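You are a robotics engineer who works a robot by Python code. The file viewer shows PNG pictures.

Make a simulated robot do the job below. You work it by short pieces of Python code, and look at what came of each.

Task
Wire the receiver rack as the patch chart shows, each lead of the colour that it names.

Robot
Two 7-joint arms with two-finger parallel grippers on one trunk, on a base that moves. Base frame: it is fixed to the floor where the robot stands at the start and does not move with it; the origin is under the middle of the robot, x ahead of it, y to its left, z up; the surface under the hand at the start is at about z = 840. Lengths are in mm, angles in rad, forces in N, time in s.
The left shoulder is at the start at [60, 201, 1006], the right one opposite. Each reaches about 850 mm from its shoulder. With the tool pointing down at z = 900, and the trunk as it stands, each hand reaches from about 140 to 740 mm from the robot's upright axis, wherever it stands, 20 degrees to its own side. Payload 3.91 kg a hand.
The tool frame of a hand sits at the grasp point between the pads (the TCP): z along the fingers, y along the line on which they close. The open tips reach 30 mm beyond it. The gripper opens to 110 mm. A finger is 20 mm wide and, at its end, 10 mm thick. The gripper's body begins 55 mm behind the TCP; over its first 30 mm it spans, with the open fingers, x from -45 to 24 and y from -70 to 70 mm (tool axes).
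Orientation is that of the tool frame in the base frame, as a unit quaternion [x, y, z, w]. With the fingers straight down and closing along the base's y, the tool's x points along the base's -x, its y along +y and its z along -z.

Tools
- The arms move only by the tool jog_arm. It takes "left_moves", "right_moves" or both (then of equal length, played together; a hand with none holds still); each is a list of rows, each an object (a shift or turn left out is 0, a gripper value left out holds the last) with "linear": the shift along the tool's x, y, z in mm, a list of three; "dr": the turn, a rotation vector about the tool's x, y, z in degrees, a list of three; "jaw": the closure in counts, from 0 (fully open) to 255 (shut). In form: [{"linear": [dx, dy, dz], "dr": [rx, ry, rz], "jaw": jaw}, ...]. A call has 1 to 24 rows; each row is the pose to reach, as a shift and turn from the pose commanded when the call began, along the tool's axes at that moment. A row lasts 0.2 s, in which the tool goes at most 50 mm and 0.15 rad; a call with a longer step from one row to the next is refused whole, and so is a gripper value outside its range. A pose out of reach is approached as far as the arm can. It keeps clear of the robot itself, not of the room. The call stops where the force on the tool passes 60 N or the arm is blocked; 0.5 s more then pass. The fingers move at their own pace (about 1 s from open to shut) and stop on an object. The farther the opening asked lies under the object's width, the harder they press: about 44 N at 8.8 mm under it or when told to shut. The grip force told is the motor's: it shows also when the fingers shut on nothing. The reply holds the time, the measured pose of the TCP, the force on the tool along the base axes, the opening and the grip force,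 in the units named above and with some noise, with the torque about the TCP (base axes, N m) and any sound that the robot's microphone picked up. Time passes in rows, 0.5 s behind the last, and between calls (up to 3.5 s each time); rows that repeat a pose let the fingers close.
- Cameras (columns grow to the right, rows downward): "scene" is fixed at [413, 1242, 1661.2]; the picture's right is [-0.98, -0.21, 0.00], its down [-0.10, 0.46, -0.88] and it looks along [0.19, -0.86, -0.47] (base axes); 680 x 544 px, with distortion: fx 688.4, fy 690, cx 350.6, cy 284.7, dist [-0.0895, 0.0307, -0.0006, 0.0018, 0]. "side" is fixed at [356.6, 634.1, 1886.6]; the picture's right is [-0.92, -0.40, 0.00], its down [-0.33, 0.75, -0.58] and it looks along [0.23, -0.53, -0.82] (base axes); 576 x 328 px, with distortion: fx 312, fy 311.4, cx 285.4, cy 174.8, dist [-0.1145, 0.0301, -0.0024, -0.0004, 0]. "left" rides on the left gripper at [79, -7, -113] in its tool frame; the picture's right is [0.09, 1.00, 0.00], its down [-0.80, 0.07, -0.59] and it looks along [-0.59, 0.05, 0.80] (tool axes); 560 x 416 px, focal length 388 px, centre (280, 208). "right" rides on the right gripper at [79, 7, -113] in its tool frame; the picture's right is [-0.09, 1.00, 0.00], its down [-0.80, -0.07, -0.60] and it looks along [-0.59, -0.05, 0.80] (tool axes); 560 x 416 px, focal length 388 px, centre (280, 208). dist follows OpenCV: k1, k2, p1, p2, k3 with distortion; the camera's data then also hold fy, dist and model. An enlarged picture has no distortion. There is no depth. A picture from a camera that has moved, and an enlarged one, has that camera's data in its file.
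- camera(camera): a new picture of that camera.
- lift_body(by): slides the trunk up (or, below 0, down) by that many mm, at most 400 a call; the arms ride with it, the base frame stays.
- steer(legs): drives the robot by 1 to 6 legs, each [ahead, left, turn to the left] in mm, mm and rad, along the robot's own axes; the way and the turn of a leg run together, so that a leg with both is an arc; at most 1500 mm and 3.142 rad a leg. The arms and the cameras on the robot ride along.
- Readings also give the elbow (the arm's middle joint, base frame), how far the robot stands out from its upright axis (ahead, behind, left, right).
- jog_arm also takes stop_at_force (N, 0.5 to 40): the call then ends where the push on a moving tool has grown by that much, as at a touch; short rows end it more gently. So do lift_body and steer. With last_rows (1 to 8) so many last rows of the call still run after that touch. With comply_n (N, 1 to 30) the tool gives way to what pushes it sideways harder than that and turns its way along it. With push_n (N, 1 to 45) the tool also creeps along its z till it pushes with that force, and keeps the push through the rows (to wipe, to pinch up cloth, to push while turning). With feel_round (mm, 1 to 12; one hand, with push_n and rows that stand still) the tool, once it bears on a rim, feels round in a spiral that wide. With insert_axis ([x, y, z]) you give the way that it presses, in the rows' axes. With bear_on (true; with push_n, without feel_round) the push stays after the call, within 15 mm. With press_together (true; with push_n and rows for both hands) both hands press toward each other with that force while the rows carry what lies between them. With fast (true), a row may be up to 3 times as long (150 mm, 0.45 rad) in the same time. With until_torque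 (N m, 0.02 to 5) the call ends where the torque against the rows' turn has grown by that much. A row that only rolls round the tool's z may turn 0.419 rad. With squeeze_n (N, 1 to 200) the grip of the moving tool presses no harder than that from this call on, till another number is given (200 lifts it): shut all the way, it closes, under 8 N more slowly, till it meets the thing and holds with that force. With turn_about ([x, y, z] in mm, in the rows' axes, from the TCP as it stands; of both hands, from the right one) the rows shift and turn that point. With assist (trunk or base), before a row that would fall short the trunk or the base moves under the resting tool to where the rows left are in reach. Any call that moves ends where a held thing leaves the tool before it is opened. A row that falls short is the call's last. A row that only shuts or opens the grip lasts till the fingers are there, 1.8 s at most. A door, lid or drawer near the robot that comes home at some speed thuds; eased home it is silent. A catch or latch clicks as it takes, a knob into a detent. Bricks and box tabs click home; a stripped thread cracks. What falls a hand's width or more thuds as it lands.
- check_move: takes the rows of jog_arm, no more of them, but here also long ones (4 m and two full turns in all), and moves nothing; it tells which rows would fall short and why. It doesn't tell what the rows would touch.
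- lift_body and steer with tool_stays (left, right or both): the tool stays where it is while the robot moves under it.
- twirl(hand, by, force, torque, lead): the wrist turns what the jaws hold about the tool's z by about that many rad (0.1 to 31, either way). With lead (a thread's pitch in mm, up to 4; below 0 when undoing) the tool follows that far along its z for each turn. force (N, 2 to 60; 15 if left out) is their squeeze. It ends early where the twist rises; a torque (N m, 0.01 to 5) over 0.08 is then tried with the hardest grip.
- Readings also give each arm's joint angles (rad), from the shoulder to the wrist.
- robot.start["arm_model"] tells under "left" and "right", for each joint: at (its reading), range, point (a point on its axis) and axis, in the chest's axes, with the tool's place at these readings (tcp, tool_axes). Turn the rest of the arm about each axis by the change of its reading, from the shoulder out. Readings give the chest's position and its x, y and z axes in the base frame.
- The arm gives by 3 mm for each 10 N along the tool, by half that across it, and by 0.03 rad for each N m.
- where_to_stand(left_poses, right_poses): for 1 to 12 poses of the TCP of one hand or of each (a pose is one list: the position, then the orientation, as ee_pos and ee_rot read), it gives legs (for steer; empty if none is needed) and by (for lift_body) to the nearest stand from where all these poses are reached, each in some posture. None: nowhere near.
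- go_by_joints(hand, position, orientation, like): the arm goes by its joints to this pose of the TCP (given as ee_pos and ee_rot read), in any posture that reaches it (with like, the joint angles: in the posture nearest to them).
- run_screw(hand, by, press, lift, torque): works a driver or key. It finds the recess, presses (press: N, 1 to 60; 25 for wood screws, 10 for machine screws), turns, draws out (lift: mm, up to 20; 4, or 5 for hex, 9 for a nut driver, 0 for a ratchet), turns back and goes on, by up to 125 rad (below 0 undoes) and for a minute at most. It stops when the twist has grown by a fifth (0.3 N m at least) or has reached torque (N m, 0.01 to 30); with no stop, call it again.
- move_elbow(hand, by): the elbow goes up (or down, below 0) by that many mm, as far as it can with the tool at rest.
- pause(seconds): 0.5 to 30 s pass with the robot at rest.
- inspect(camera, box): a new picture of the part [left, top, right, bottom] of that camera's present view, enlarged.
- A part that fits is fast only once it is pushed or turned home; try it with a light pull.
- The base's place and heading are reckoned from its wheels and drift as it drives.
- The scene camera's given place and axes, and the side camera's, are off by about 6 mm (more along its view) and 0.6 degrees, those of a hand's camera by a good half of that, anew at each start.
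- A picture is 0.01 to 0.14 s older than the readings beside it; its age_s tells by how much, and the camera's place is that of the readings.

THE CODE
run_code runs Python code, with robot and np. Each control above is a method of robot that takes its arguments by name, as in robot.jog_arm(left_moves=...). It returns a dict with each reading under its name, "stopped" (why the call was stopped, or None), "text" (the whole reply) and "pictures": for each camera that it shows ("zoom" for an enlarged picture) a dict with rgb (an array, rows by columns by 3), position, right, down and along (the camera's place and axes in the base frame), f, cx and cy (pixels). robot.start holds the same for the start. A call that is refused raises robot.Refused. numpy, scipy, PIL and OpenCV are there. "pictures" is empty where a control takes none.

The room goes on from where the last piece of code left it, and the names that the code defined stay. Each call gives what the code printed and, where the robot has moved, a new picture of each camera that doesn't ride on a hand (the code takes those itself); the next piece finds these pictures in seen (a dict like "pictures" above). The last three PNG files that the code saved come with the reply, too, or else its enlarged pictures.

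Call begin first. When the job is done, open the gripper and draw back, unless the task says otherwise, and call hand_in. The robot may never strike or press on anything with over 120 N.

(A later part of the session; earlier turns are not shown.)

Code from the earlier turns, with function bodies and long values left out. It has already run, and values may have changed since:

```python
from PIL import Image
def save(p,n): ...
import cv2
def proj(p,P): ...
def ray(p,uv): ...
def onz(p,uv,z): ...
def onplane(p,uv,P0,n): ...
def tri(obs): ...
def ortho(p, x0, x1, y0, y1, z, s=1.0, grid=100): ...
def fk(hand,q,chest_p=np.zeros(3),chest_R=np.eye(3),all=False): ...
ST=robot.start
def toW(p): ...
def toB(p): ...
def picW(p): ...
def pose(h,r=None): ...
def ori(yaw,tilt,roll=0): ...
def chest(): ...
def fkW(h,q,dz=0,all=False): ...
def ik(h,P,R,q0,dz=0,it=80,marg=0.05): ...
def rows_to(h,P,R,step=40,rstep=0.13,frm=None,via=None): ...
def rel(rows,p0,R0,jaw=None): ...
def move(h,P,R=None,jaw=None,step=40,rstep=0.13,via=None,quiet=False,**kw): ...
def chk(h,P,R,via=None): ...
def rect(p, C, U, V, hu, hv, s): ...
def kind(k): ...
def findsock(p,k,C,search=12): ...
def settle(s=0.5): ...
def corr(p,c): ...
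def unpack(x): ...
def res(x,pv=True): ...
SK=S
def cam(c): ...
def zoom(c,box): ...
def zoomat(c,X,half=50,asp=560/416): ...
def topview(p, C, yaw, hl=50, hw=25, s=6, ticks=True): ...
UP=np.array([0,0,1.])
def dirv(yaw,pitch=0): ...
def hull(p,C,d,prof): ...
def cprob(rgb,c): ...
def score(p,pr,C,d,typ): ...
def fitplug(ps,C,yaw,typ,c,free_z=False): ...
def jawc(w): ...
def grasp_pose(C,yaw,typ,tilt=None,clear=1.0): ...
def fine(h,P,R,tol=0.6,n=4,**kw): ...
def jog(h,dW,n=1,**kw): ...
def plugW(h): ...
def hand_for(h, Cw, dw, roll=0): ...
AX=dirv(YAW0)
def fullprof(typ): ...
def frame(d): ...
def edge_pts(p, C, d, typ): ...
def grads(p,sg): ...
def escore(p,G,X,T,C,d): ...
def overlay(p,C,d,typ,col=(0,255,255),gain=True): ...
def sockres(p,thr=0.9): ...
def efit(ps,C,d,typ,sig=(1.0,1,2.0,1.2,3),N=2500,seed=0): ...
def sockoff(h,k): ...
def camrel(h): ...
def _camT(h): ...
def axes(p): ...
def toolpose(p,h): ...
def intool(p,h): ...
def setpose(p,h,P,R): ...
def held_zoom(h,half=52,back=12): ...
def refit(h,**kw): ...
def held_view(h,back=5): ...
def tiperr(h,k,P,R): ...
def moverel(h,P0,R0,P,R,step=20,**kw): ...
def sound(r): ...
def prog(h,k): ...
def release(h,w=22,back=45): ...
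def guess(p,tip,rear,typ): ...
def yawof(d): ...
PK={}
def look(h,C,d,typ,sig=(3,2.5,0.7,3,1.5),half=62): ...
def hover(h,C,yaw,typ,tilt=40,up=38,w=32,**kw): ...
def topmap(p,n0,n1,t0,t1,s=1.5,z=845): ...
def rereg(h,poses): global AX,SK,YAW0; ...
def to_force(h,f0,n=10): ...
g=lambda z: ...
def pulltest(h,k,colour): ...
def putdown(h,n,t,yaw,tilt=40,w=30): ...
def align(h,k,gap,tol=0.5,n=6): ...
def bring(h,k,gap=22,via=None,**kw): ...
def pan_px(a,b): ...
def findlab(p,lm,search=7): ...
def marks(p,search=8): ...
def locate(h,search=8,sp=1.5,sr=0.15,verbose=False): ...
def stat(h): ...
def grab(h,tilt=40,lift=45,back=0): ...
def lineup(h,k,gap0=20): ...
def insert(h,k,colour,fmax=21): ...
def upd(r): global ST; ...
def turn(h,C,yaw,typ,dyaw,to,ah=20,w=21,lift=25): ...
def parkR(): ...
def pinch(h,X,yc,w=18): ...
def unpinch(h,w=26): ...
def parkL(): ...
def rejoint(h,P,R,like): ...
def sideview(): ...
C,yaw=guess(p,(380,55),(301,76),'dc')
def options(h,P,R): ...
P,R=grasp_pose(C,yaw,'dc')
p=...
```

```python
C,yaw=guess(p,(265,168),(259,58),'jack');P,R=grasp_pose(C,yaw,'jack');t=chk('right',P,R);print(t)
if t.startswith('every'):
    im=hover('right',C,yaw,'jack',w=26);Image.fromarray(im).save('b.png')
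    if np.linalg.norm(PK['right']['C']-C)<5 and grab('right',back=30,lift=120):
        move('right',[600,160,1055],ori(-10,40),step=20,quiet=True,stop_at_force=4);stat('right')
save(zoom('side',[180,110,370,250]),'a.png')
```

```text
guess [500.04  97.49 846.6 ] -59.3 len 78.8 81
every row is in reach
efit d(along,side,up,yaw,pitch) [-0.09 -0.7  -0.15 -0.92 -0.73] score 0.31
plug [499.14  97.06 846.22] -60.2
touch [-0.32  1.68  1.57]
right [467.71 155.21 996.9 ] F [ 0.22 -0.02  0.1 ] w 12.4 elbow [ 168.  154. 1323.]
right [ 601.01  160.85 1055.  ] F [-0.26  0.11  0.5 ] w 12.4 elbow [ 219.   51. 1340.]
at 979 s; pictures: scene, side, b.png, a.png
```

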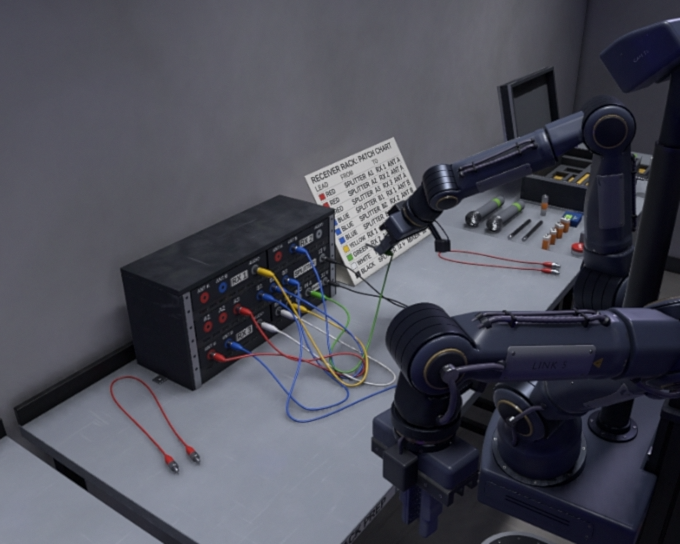

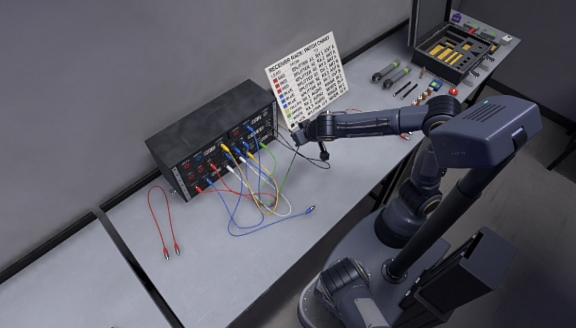

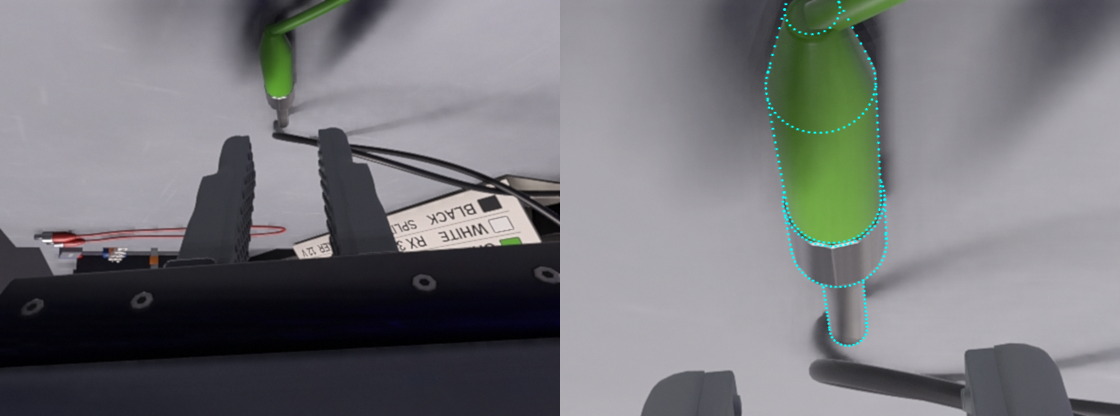

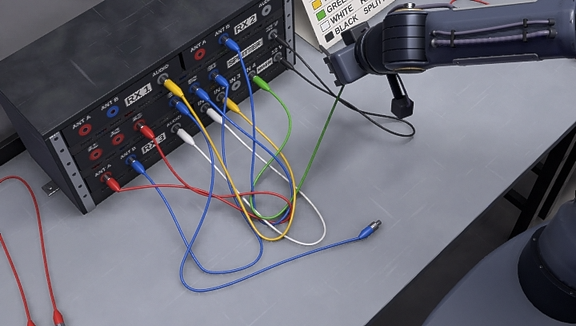

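```python
bring('right','R2U',gap=22,stop_at_force=4);stat('right');lineup('right','R2U');stat('right')
```

```text
right [ 702.26  151.29 1048.1 ] F [-0.3   0.74 -0.7 ] w 12.4 elbow [ 296.   55. 1317.]
efit d(along,side,up,yaw,pitch) [-0.01  0.09 -0.32 -0.34 -0.08] score 0.21
locate ['lR2B', 'lIN2', 'lIN3', 'lSPa', 'lSPb'] shift [0.47 0.74 0.95] [-0.08  0.01 -0.02] rms 0.02
  tip [-5.24  0.18  0.32 -0.28 -0.03] sockets 5 tries 2
right [ 720.49  154.23 1049.8 ] F [-0.67  0.05 -0.1 ] w 12.4 elbow [ 310.   59. 1314.]
at 985 s; pictures: scene, side, a.png
```

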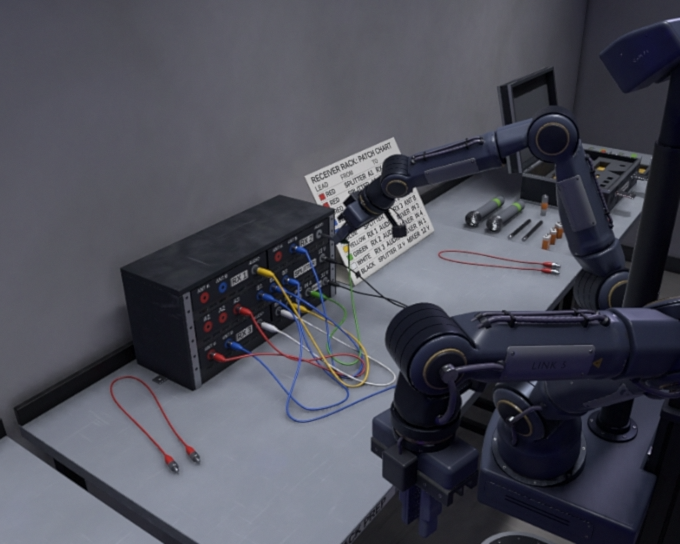

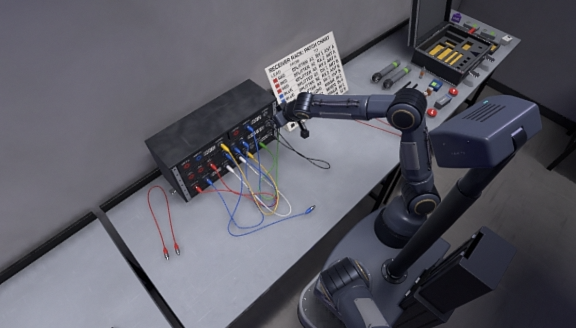

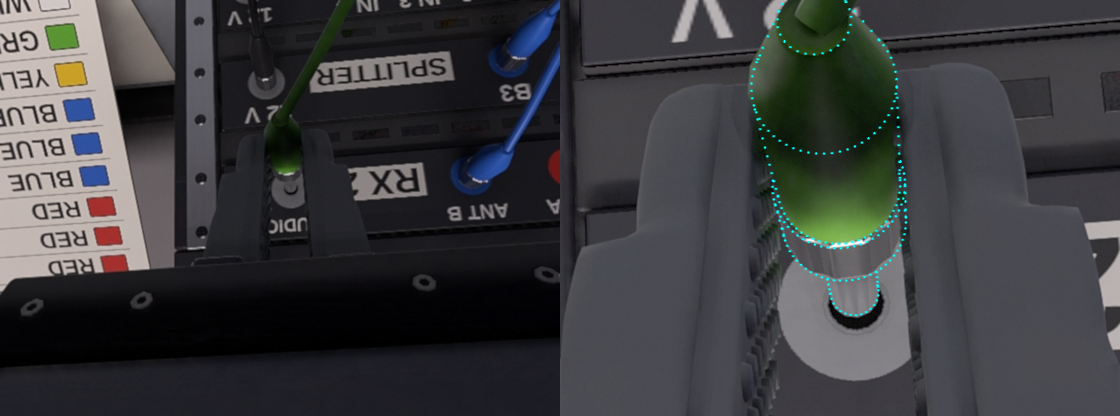

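```python
if insert('right','R2U','green'):
    release('right',w=24);move('right',[560,0,1130],ori(-10,20),quiet=True)
    move('right',[450,-320,1030],ori(-90,0),jaw=0,quiet=True);move('right',[430,-335,1000],ori(-150,3),quiet=True);p=cam('right');save(p,'a.png');print(ST['right_joint angles'])
```

```text
depth [ 1.43  0.14  0.61 -0.31 -0.2 ] 5 F [-1.04  0.44 -1.9 ] M [-0.02  0.07 -0.05] []
  depth [28.47  0.22  0.08 -0.41 -1.09] 4 F [-8.19 -0.83  0.6 ] M [-0.02  0.11  0.  ] ['heard: snap']
  depth [28.4   0.21  0.3  -0.4  -0.14] 4 F [ 3.81 -0.62 -1.6 ] M [ 0.01  0.03 -0.01] []
right [ 723.21  155.22 1083.9 ] F [-0.3  0.2 -0.5] w 24.2 elbow [ 306.   52. 1316.]
right at [ 557.82   -2.41 1128.1 ] err [-2.18 -2.41 -1.9 ] rot err 0.27 F [0.7  0.39 0.6 ] w 24.2
right at [ 453.71 -321.87 1031.8 ] err [ 3.71 -1.87  1.8 ] rot err 0.35 F [-0.82  0.42  0.5 ] w 109.8
[-0.065, 0.414, -1.201, 1.419, 0.171, 1.253, 1.56]
at 1006 s; pictures: scene, side, a.png
```

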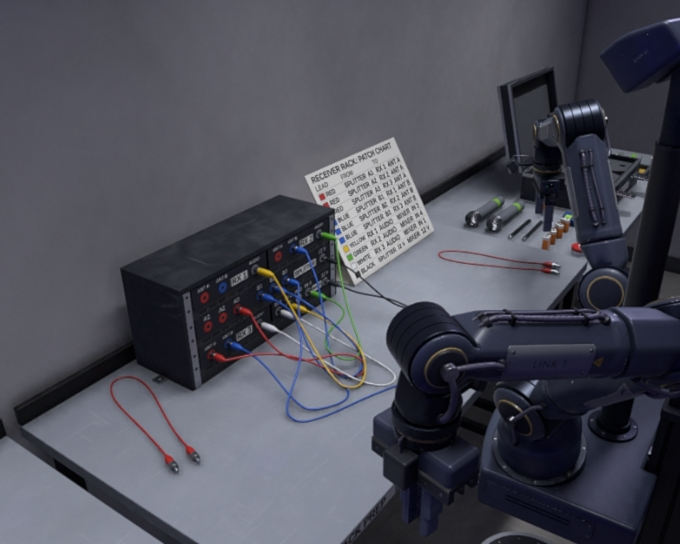

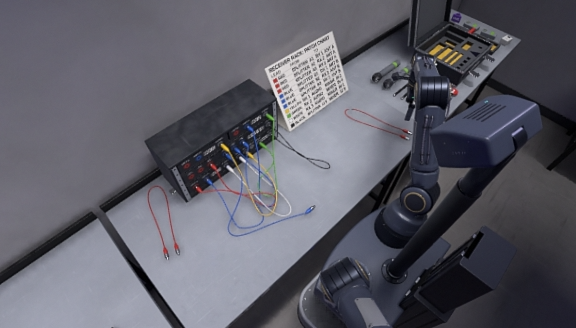

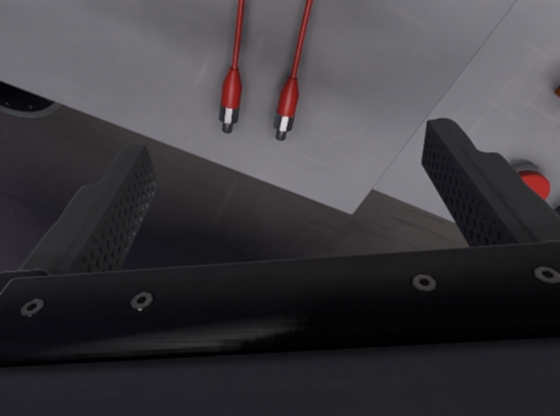

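```python
RA=guess(p,(227,132),(235,67),'bnc');RB=guess(p,(280,139),(295,77),'bnc')
C,yaw=RA;P,R=grasp_pose(C,yaw,'bnc');t=chk('right',P,R);print(t)
if t.startswith('every'):
    im=hover('right',C,yaw,'bnc',w=26);stat('right')
    if np.linalg.norm(PK['right']['C']-C)<5 and grab('right',lift=60):
        Image.fromarray(np.vstack([im,np.hstack([cam('right')['rgb'],cv2.resize(zoom('scene',[490,215,590,290])['rgb'],(560,416))])])).save('a.png')
```

```text
guess [ 373.01 -317.39  847.1 ] -166.6 len 49.1 47.8
guess [ 383.76 -356.01  847.1 ] -167.6 len 48.4 47.8
every row is in reach
efit d(along,side,up,yaw,pitch) [ 1.58 -0.05 -0.29  0.22 -0.27] score 0.36
plug [ 371.48 -317.77  846.73] -166.4
right [ 411.83 -308.17  908.  ] F [ 0.13 -0.06  0.2 ] w 25.4 elbow [ 435.  -22. 1207.]
touch [-0.31  0.8   0.56]
right [ 402.92 -309.07  929.7 ] F [ 0.24  0.21 -0.3 ] w 12.9 elbow [ 423.  -19. 1220.]
at 1016 s; pictures: scene, side, a.png
```

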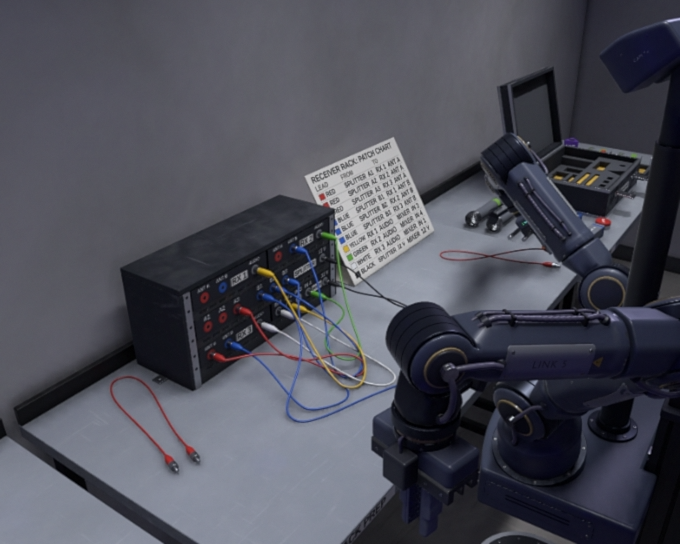

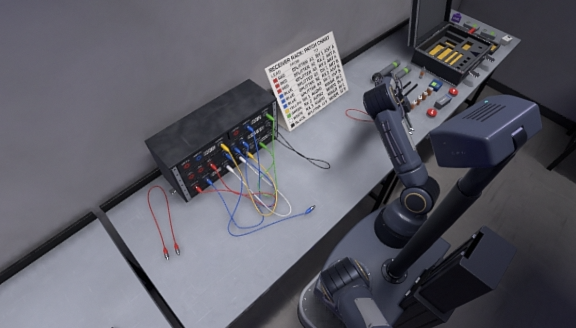

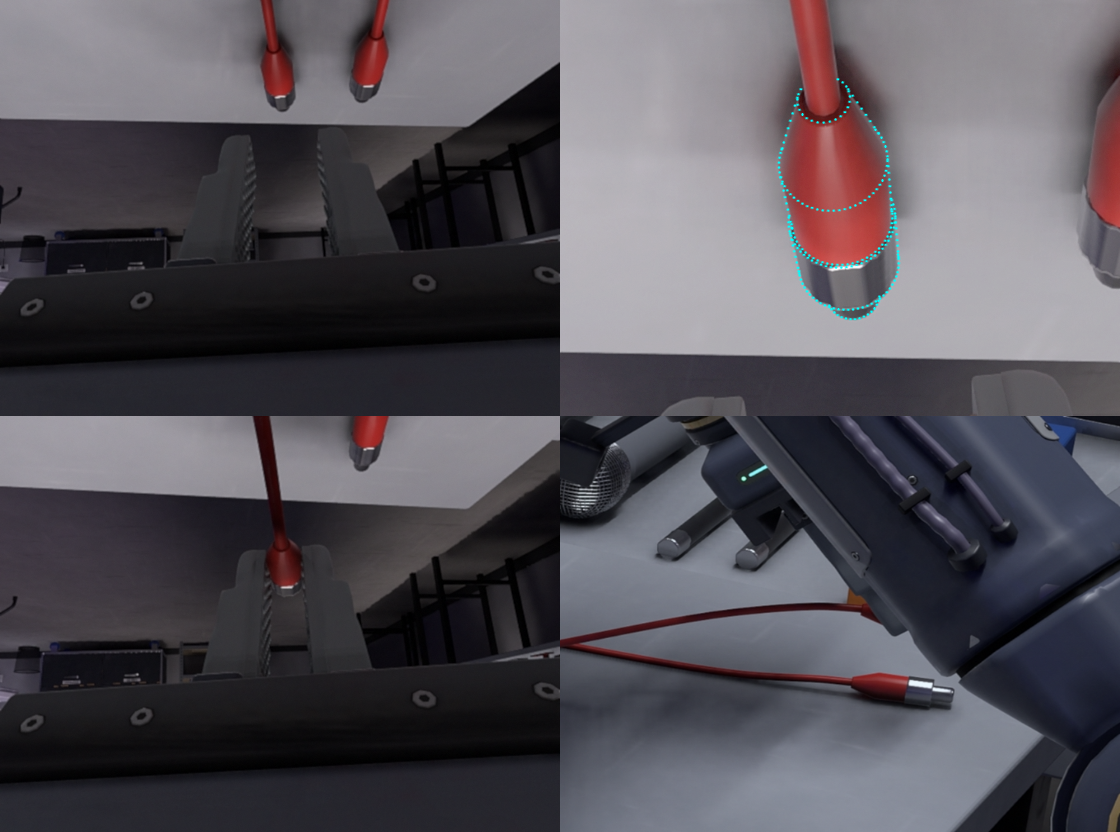

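```python
P,R=pose('right');putdown('right',P[0]+15,P[1]+6,-166.4,w=24)
C,yaw=RB;im=hover('right',C,yaw,'bnc',w=26);Image.fromarray(im).save('a.png')
```

```text
right [ 417.11 -304.41  870.3 ] F [-0.97  0.26  0.9 ] w 12.9 elbow [ 448.  -24. 1186.]
efit d(along,side,up,yaw,pitch) [ 1.8  -1.27 -0.5   1.42 -0.2 ] score 0.35
plug [ 381.83 -355.6   846.54] -166.2
at 1023 s; pictures: scene, side, a.png
```

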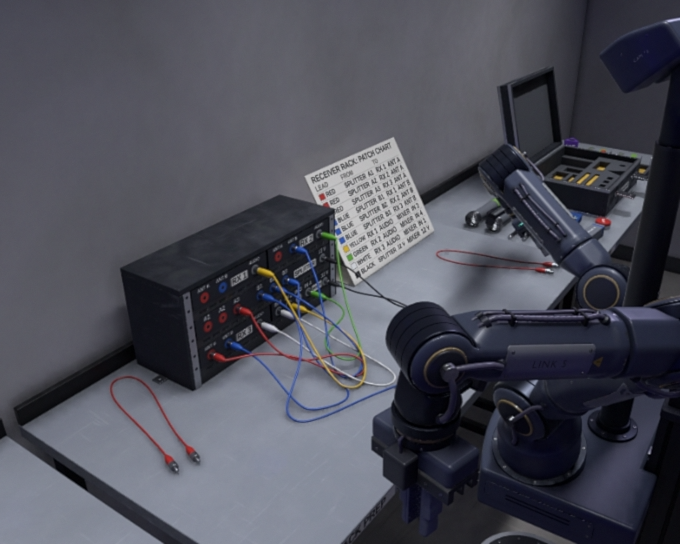

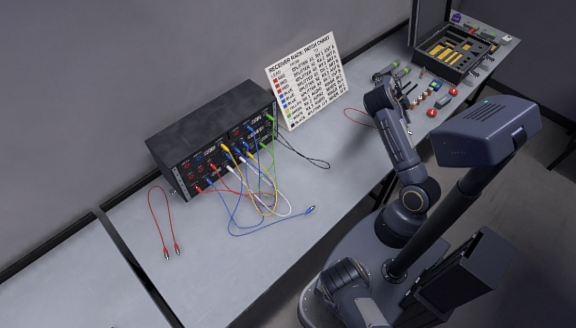

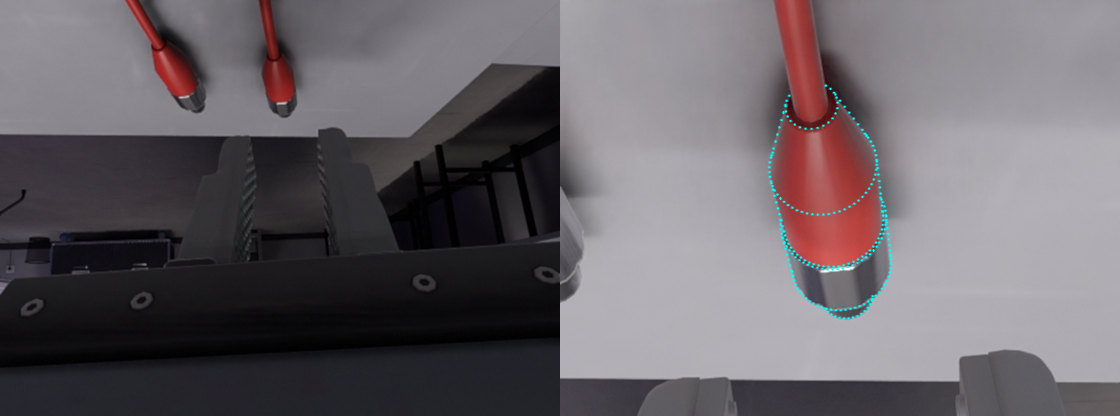

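```python
if grab('right',lift=60):
    move('right',[520,-300,1080],ori(-160,40),step=15,quiet=True);a=sideview()
    move('right',[560,-220,1120],ori(-70,40),step=15,rstep=0.08,quiet=True)
    move('right',[600,0,1120],ori(-10,40),step=15,rstep=0.08,quiet=True);b=sideview();stat('right')
    Image.fromarray(np.hstack([a,b])).save('a.png')
```

```text
touch [0.4  0.26 1.05]
right [ 416.09 -347.54  930.8 ] F [-0.32 -0.02 -0.7 ] w 12.7 elbow [ 430.  -49. 1203.]
right at [ 517.44 -298.61 1079.2 ] err [-2.56  1.39 -0.8 ] rot err 0.37 F [-0.31 -0.56 -1.2 ] w 12.7
right [ 599.15   -0.6  1120.1 ] F [-0.69 -0.17 -1.1 ] w 12.7 elbow [ 173.  -50. 1337.]
at 1043 s; pictures: scene, side, a.png
```

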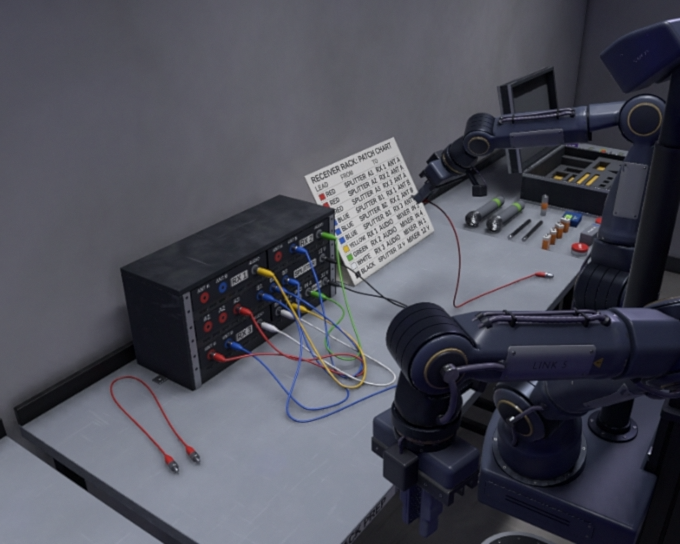

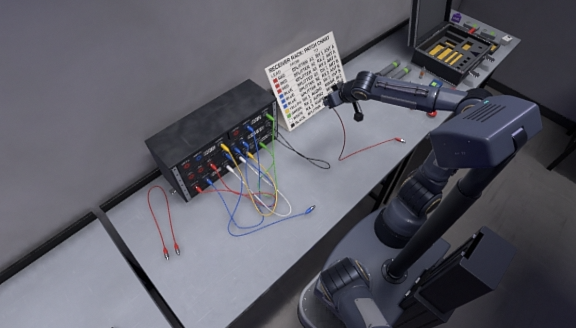

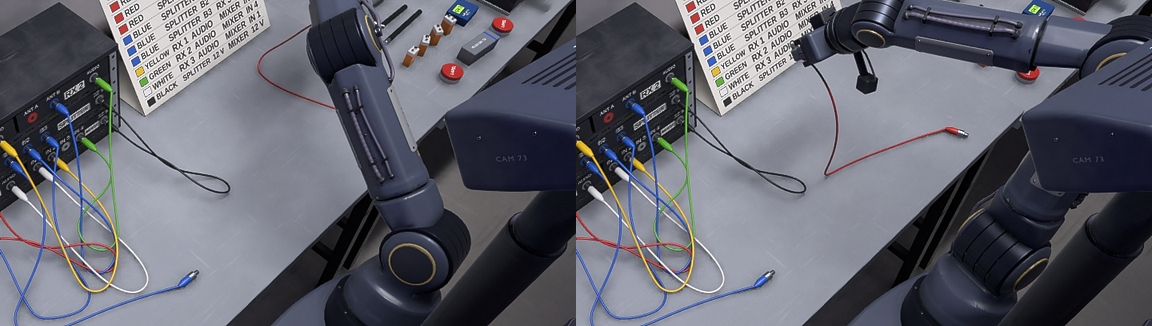

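```python
move('right',[640,160,1130],ori(0,40),step=12,quiet=True);a=sideview()
move('right',[660,297,1100],ori(0,40),step=12,quiet=True);b=sideview()
Image.fromarray(np.hstack([a,b])).save('b.png')
bring('right','R2A',gap=45);lineup('right','R2A');stat('right')
```

```text
efit d(along,side,up,yaw,pitch) [-0.2   0.43 -0.18  0.52 -0.37] score 0.24
locate ['lR1U', 'lR2U', 'lA3', 'lB1', 'lB2', 'lB3', 'lIN4', 'lRX2', 'lSPb'] shift [ 1.23 -0.49 -0.14] [-0.07 -0.05 -0.03] rms 0.03
  tip [-4.48 -0.06  0.17 -0.32  0.21] sockets 8 tries 1
right [ 745.06  298.43 1047.5 ] F [0.8  0.43 0.1 ] w 12.7 elbow [ 327.  183. 1260.]
at 1057 s; pictures: scene, side, b.png, a.png
```

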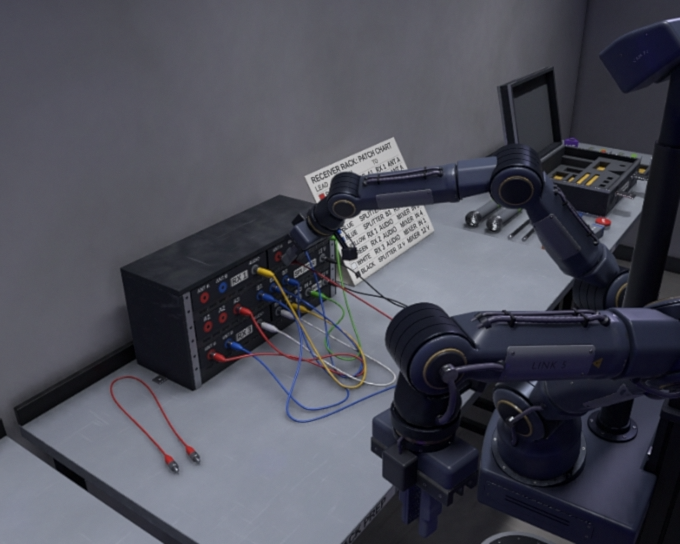

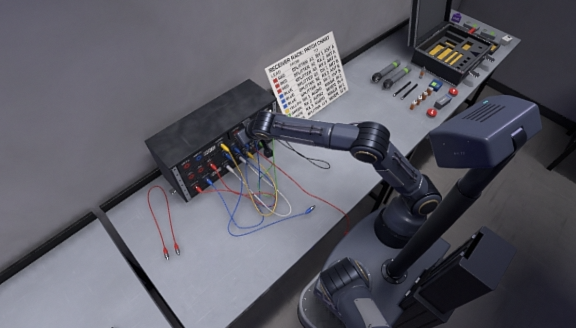

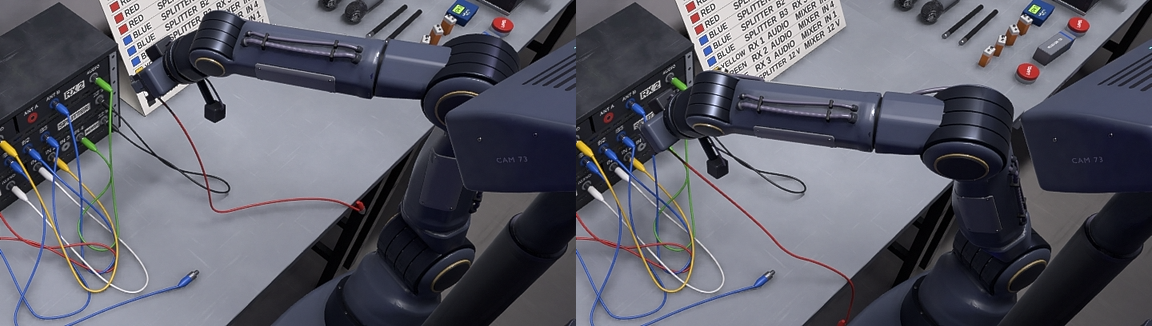

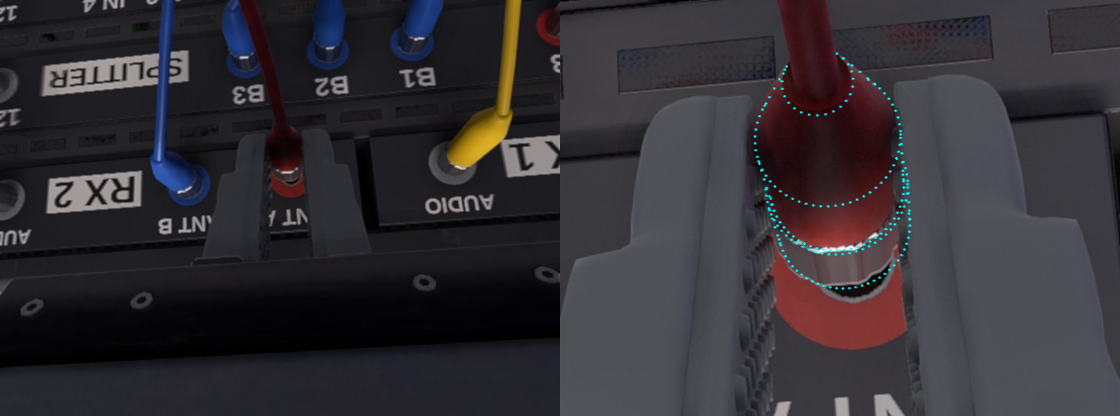

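```python
if insert('right','R2A','red'):
    release('right',w=22);move('right',[560,180,1120],ori(0,15),quiet=True)
    move('right',[410,110,1000],ori(0,-8),jaw=0,quiet=True);p=cam('right');stat('right')
    Image.fromarray(np.hstack([p['rgb'],np.pad(zoom('side',[290,170,390,250])['rgb'],((0,88),(0,0),(0,0)))[:416]])).save('a.png')
```

```text
depth [ 0.62  1.04  0.63 -0.06  0.18] 7 F [-3.76  1.83  1.3 ] M [0.01 0.02 0.05] []
  depth [ 8.33  0.99  0.67  0.06 -0.33] 7 F [-6.68 -0.54  1.8 ] M [-0.    0.11  0.02] ['heard: snap']
  depth [8.26 0.94 0.71 0.08 0.28] 7 F [3.63 2.76 0.9 ] M [ 0.08 -0.07  0.19] []
right [ 731.02  297.4  1081.3 ] F [-1.08 -0.54 -0.1 ] w 22.0 elbow [ 313.  172. 1274.]
right at [ 557.16  182.61 1120.8 ] err [-2.84  2.61  0.8 ] rot err 0.32 F [ 0.61 -0.18  0.4 ] w 22.0
right [409.44 107.51 999.2 ] F [-0.11  0.28  0.6 ] w 109.8 elbow [ 196.  -24. 1344.]
Traceback (most recent call last):
  File "code117", line 5, in <module>
    Image.fromarray(np.hstack([p['rgb'],np.pad(zoom('side',[290,170,390,250])['rgb'],((0,88),(0,0),(0,0)))[:416]])).save('a.png')
                    ~~~~~~~~~^^^^^^^^^^^^^^^^^^^^^^^^^^^^^^^^^^^^^^^^^^^^^^^^^^^^^^^^^^^^^^^^^^^^^^^^^^^^^^^^^^^^^
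ValueError: all the input array dimensions except for the concatenation axis must match exactly, but along dimension 0, the array at index 0 has size 416 and the array at index 1 has size 414
at 1074 s; pictures: scene, side, 1368_zoom.png
```

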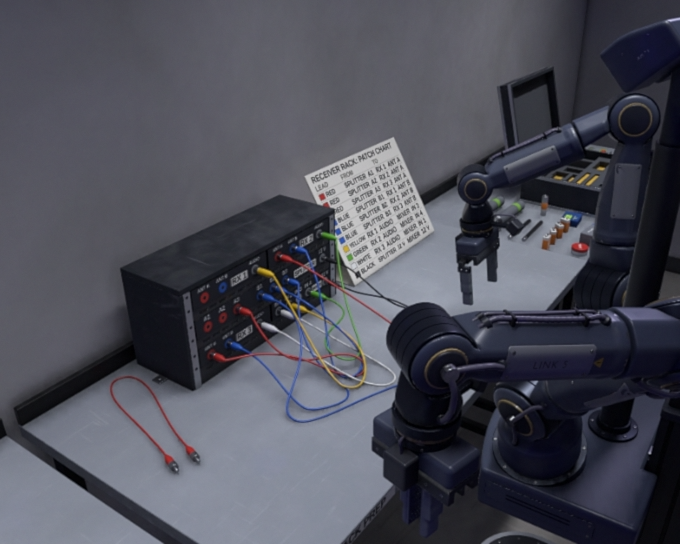

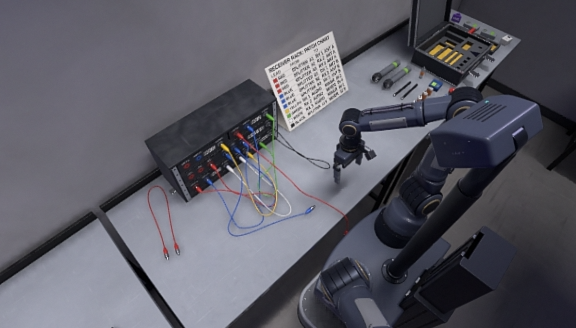

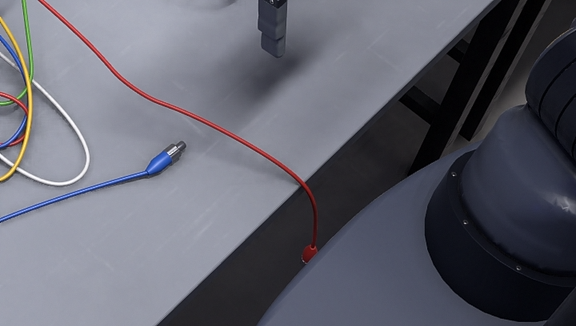

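```python
zs=zoom('side',[290,170,390,250]);X1=onz(zs,(270,158),846);X2=onz(zs,(215,127),846);print(X1,X2);yc=yawof(X2-X1)
move('right',[X1[0]+10,X1[1],950],ori(yc,0),jaw=jawc(30),quiet=True);p=cam('right');im=p['rgb'].copy()
for u in proj(p,[X1,X2]):cv2.circle(im,(int(u[0]),int(u[1])),3,(0,255,255),1)
Image.fromarray(im).save('a.png');stat('right')
```

```text
[366.65 181.99 846.  ] [425.79 193.83 846.  ]
right [377.67 182.68 950.  ] F [-0.35  0.07 -0.4 ] w 30.7 elbow [ 198.   12. 1347.]
at 1076 s; pictures: scene, side, a.png
```

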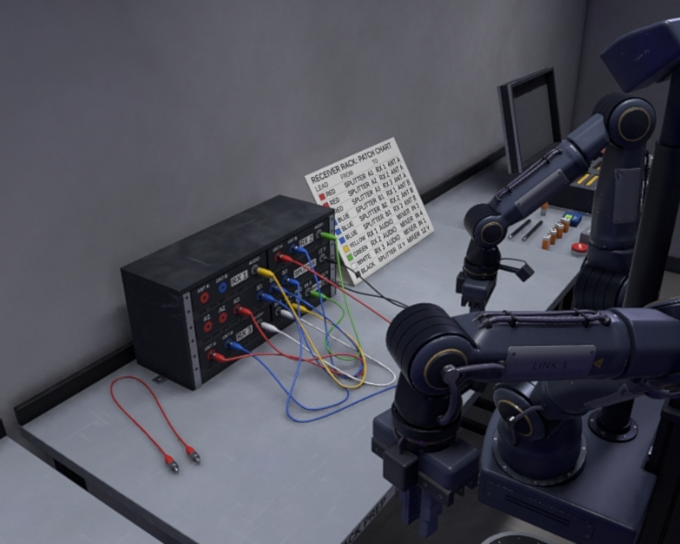

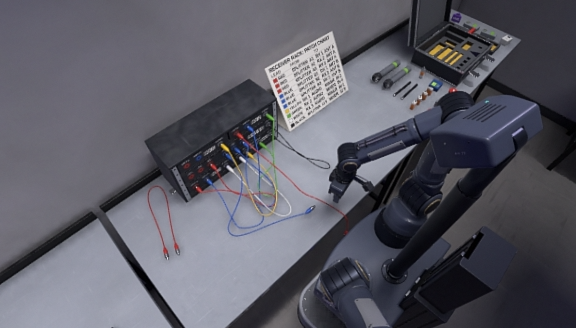

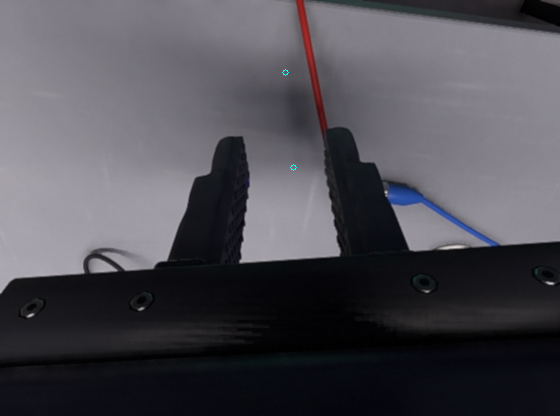

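```python
Xa=onz(p,(306,35),853);Xb=onz(p,(322,115),858);yc=yawof(Xb-Xa);Xg=onz(p,(312,65),855);print(Xg,yc)
if pinch('right',Xg,yc,w=26):
    jog('right',[15,0,170],n=12,stop_at_force=4);move('right',[480,130,1040],ori(70,0),step=15,rstep=0.06,quiet=True);settle(3);stat('right')
save(zoom('side',[270,110,420,250]),'a.png')
```

```text
[358.84 194.82 855.  ] 20.210166605761486
right [358.41 193.77 870.7 ] F [0.33 0.78 0.  ] w 3.5 elbow [ 227.   80. 1337.]
right [ 479.5  128.7 1039.6] F [-0.67  0.05 -0.6 ] w 3.5 elbow [ 215.  -12. 1343.]
at 1098 s; pictures: scene, side, a.png
```

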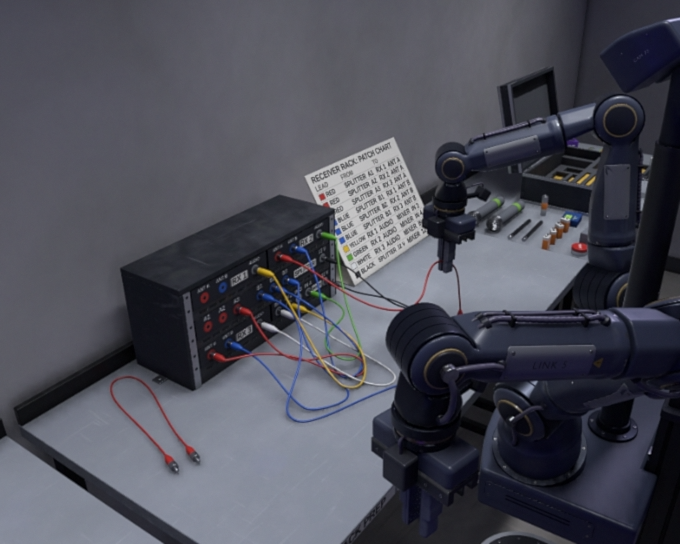

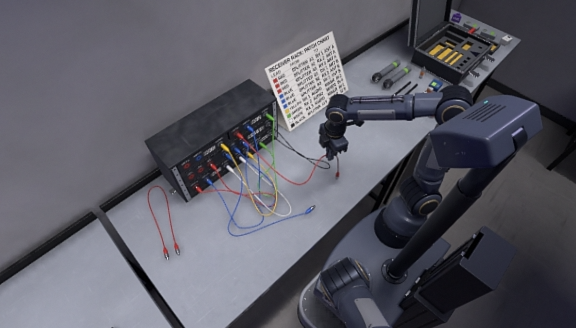

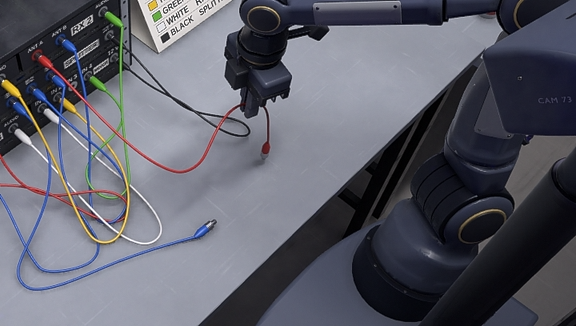

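```python
R=ori(85,0);move('right',[470,0,1045],R,step=12,rstep=0.06,quiet=True);settle(3)
P0,R0=pose('right');path=[(0,0,-8),(0,0,-16),(0,0,-22),(0,12,-24),(0,24,-30),(0,36,-40),(0,46,-54),(0,54,-68),(0,64,-80),(0,75,-94),(0,86,-108),(0,96,-122),(0,104,-136),(0,110,-150),(0,114,-160)]
upd(robot.jog_arm(right_moves=rel([(P0+np.array(v,float),R0) for v in path],P0,R0),stop_at_force=4));stat('right')
save(zoom('side',[290,110,400,210]),'a.png')
```

```text
right [469.32 114.12 884.4 ] F [-0.13 -0.48 -0.2 ] w 3.6 elbow [ 280.   37. 1326.]
at 1113 s; pictures: scene, side, a.png
```

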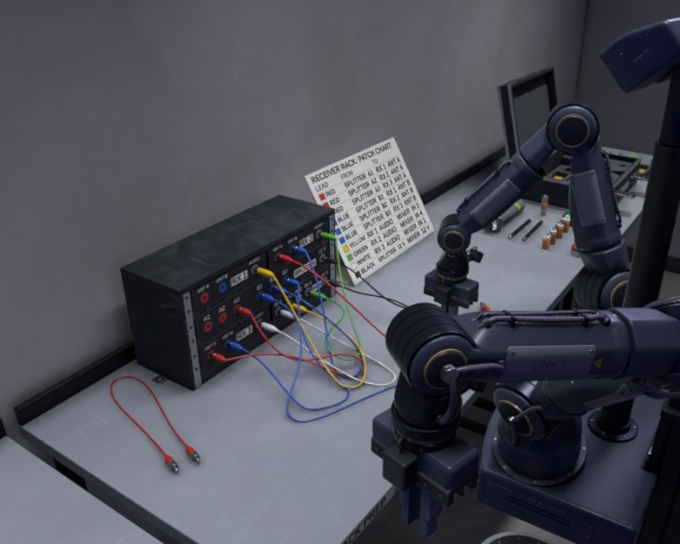

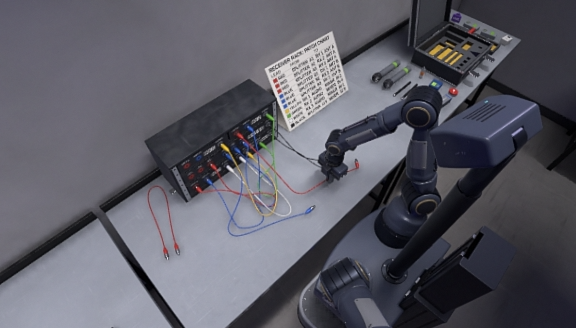

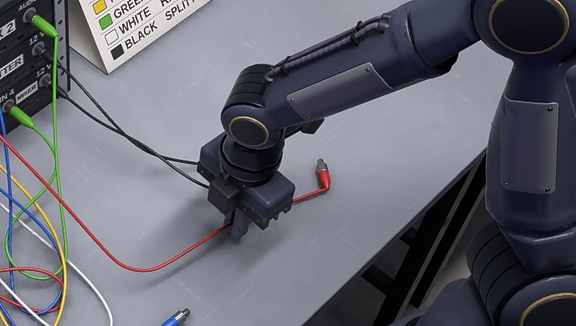

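```python
def sv():return zoom('side',[290,110,400,210])['rgb'][:, 130:500]
jog('right',[0,0,-17],n=12,stop_at_force=2.5);jog('right',[0,0,1]);jog('right',[0,0,0],jaw=jawc(18),hold=2,squeeze_n=200);settle(2)
a=sv();jog('right',[0,0,80],n=6);settle(1);b=sv();settle(4);c=sv()
Image.fromarray(np.hstack([a,b,c])).save('a.png')
```

```text
at 1127 s; pictures: scene, side, a.png
```

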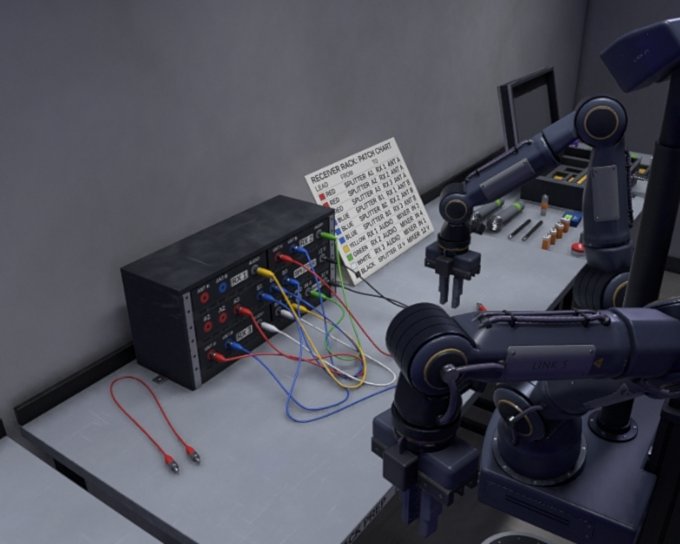

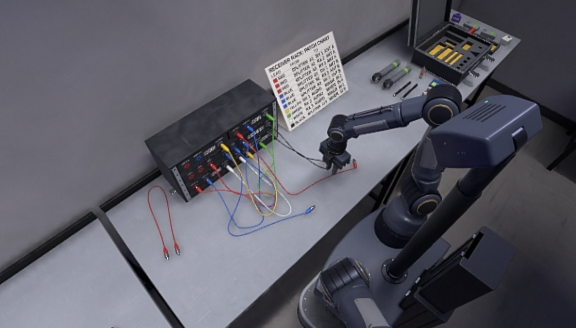

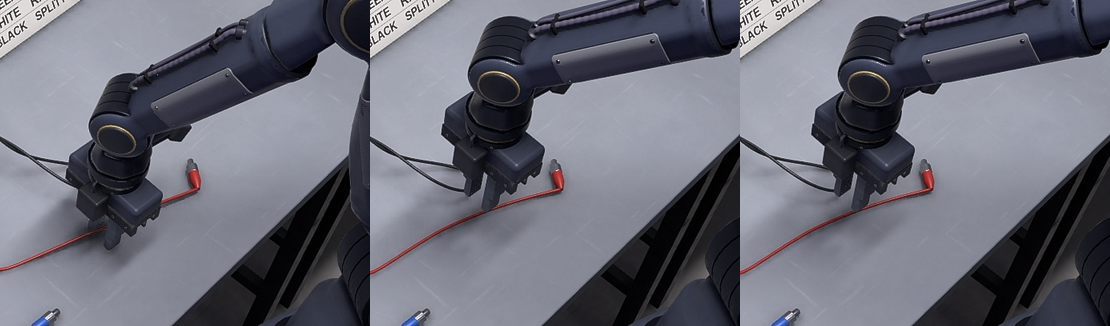

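```python
jog('right',[0,0,150],n=4);parkR()
move('left',[430,600,1130],ori(10,0),quiet=True);move('left',[470,250,1130],ori(-42,5),quiet=True)
t=chk('left',[440,0,990],ori(-42,5));print(t)
move('left',[440,0,990],ori(-42,5),jaw=0);p=cam('left');save(p,'a.png');stat('left');print(ST['left_joint angles'])
```

```text
right at [ 431.26 -145.65 1117.4 ] err [ 0.55  3.4  -2.6 ] rot err 0.19 F [-0.82  0.96  0.3 ] w 18.5
every row is in reach
left at [440.62   0.17 988.7 ] err [ 0.62  0.17 -1.3 ] rot err 0.37 F [-0.39  0.17 -0.4 ] w 109.9
left [440.62   0.17 988.7 ] F [-0.39  0.17 -0.4 ] w 109.9 elbow [ 264.  266. 1285.]
[-1.175, 0.93, -0.223, 1.251, -0.031, 1.185, 0.284]
at 1139 s; pictures: scene, side, a.png
```

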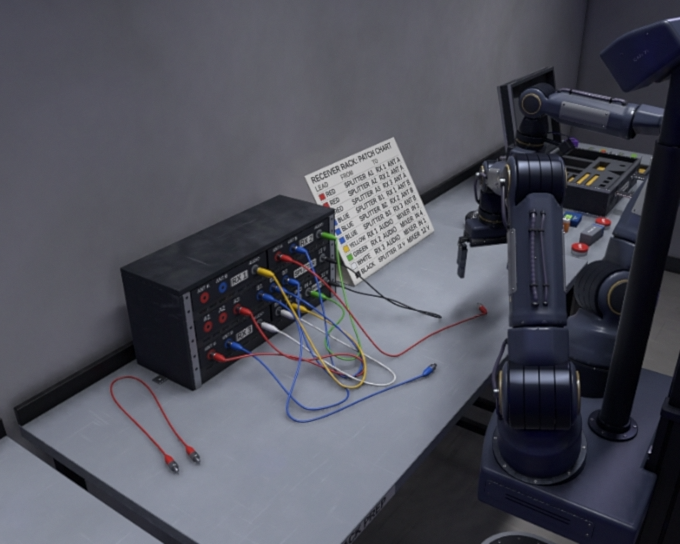

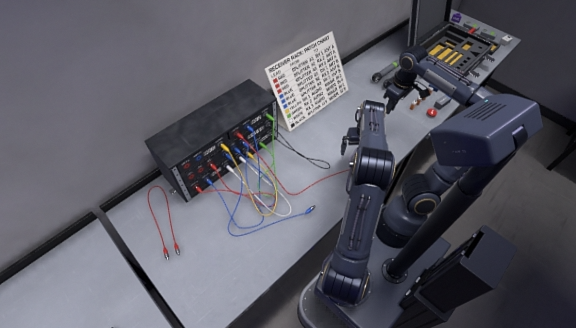

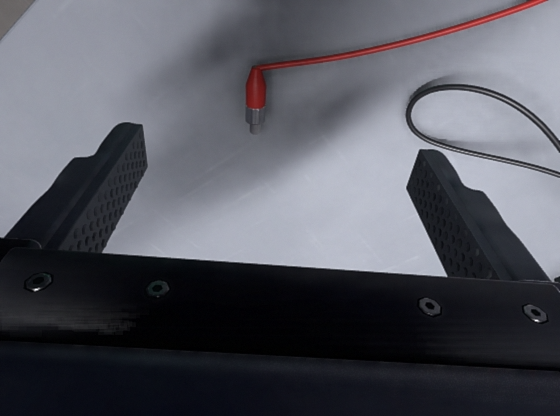

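```python
C,yaw=guess(p,(255,133),(257,66),'bnc');P,R=grasp_pose(C,yaw,'bnc');t=chk('left',P,R);print(t)
if t.startswith('every'):
    im=hover('left',C,yaw,'bnc',w=26);Image.fromarray(im).save('b.png')
    if np.linalg.norm(PK['left']['C']-C)<5 and grab('left',lift=120):
        move('left',[480,150,1180],ori(-30,40),step=15,quiet=True)
        move('left',[520,470,1150],ori(0,40),step=15,quiet=True);stat('left')
        move('left',[620,475,1010],ori(0,40),step=15,quiet=True)
        bring('left','A2',gap=45);lineup('left','A2');stat('left')
```

```text
guess [464.4  -41.84 847.1 ] -40.5 len 48.9 47.8
every row is in reach
efit d(along,side,up,yaw,pitch) [-0.73  0.33 -0.26  0.53 -0.43] score 0.25
plug [464.16 -40.99 846.71] -40.0
touch [-0.79 -0.32  1.39]
left [438.42 -20.02 989.3 ] F [ 0.15 -0.37  0.4 ] w 12.6 elbow [ 174.  280. 1310.]
left [ 519.07  469.1  1149.8 ] F [-0.04  0.09  0.2 ] w 12.6 elbow [ 139.  654. 1262.]
left at [685.43 475.92 990.9 ] err [-22.59  -0.53   8.38] rot err 0.40 F [ 0.8  -0.65 -0.5 ] w 12.6
left at [685.43 475.92 991.  ] err [-47.59  -0.22   8.48] rot err 0.40 F [-0.39 -0.37  0.4 ] w 12.6
efit d(along,side,up,yaw,pitch) [ 0.49  0.01 -1.05 -0.4  -0.71] score 0.26
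locate ['lB1', 'lR3A', 'lR3U', 'lRX3'] shift [-0.72  0.32 -0.66] [ 0.06  0.02 -0.06] rms 0.01
  tip [-61.44   4.3    5.16   0.18  -0.82] sockets 6 tries 6
left [691.14 481.79 989.  ] F [ 0.47 -0.35 -0.9 ] w 12.6 elbow [ 343.  702. 1100.]
at 1169 s; pictures: scene, side, b.png, a.png
```

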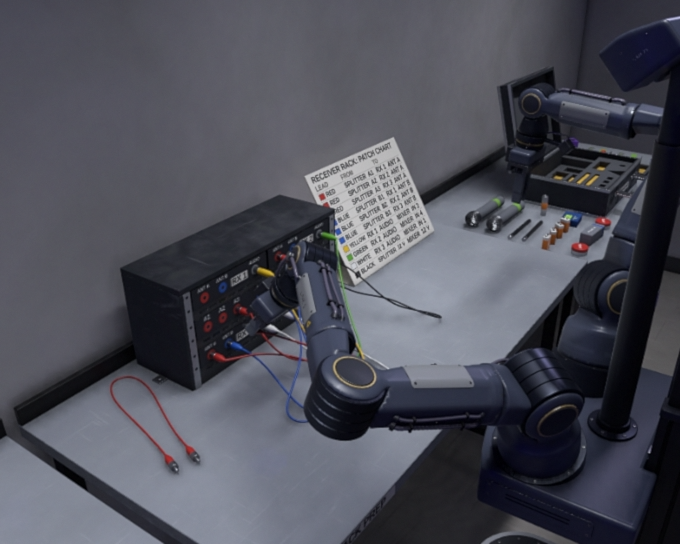

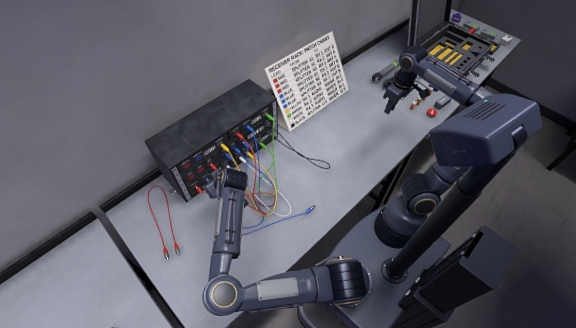

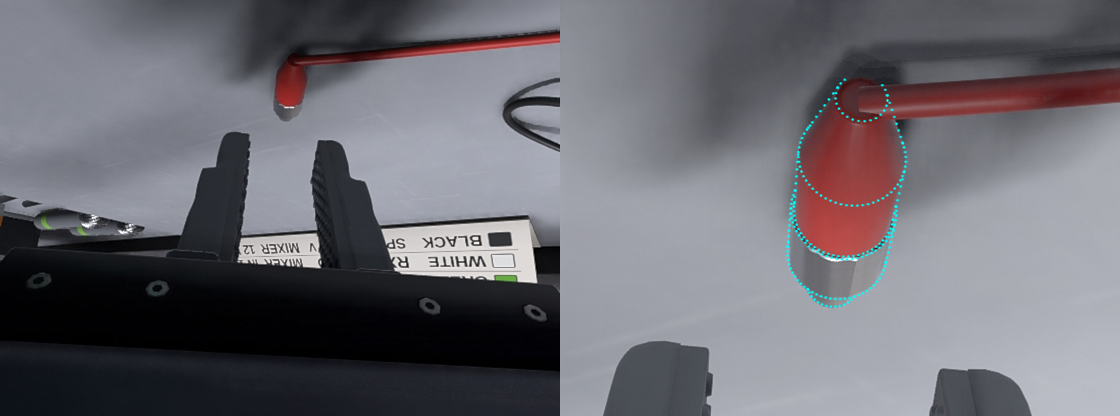

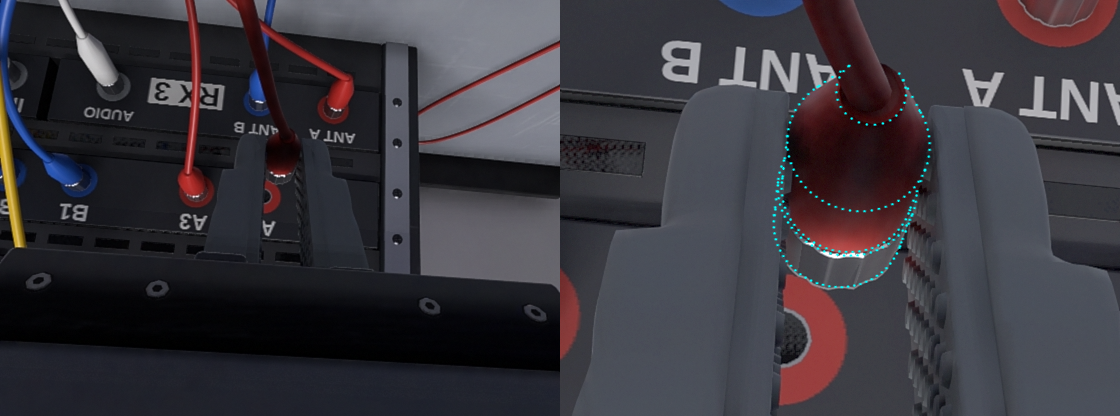

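```python
print(ST['left_joint angles']);print(chk('left',[750,475,984],ori(0,40)))
move('left',[650,478,1010],ori(0,40),quiet=True)
r=upd(robot.move_elbow(hand='left',by=250));print(ST['left_joint angles']);stat('left')
P,R=hand_for('left',SK['A2']+2*AX,AX);print(chk('left',P,R))
```

```text
[-2.257, -1.025, -1.592, 1.728, -1.784, 1.229, 0.85]
left hand would fall short: row 1 (row 1: joint 1 at its end (1 is at the shoulder); short by 58.0 mm and 0.0 rad; another posture of the arm reaches the last pose; with assist the robot looks for a place from which the rows are in reach)
[-2.246, -0.583, -1.868, 1.84, -1.436, 0.876, 0.899]
left [ 651.16  477.71 1010.1 ] F [ 1.09  0.77 -0.5 ] w 12.6 elbow [ 274.  662. 1225.]
left hand would fall short: row 1 (row 1: joint 1 at its end (1 is at the shoulder); short by 82.0 mm and 0.017 rad; another posture of the arm reaches the last pose; with assist the robot looks for a place from which the rows are in reach)
at 1171 s; pictures: scene, side
```

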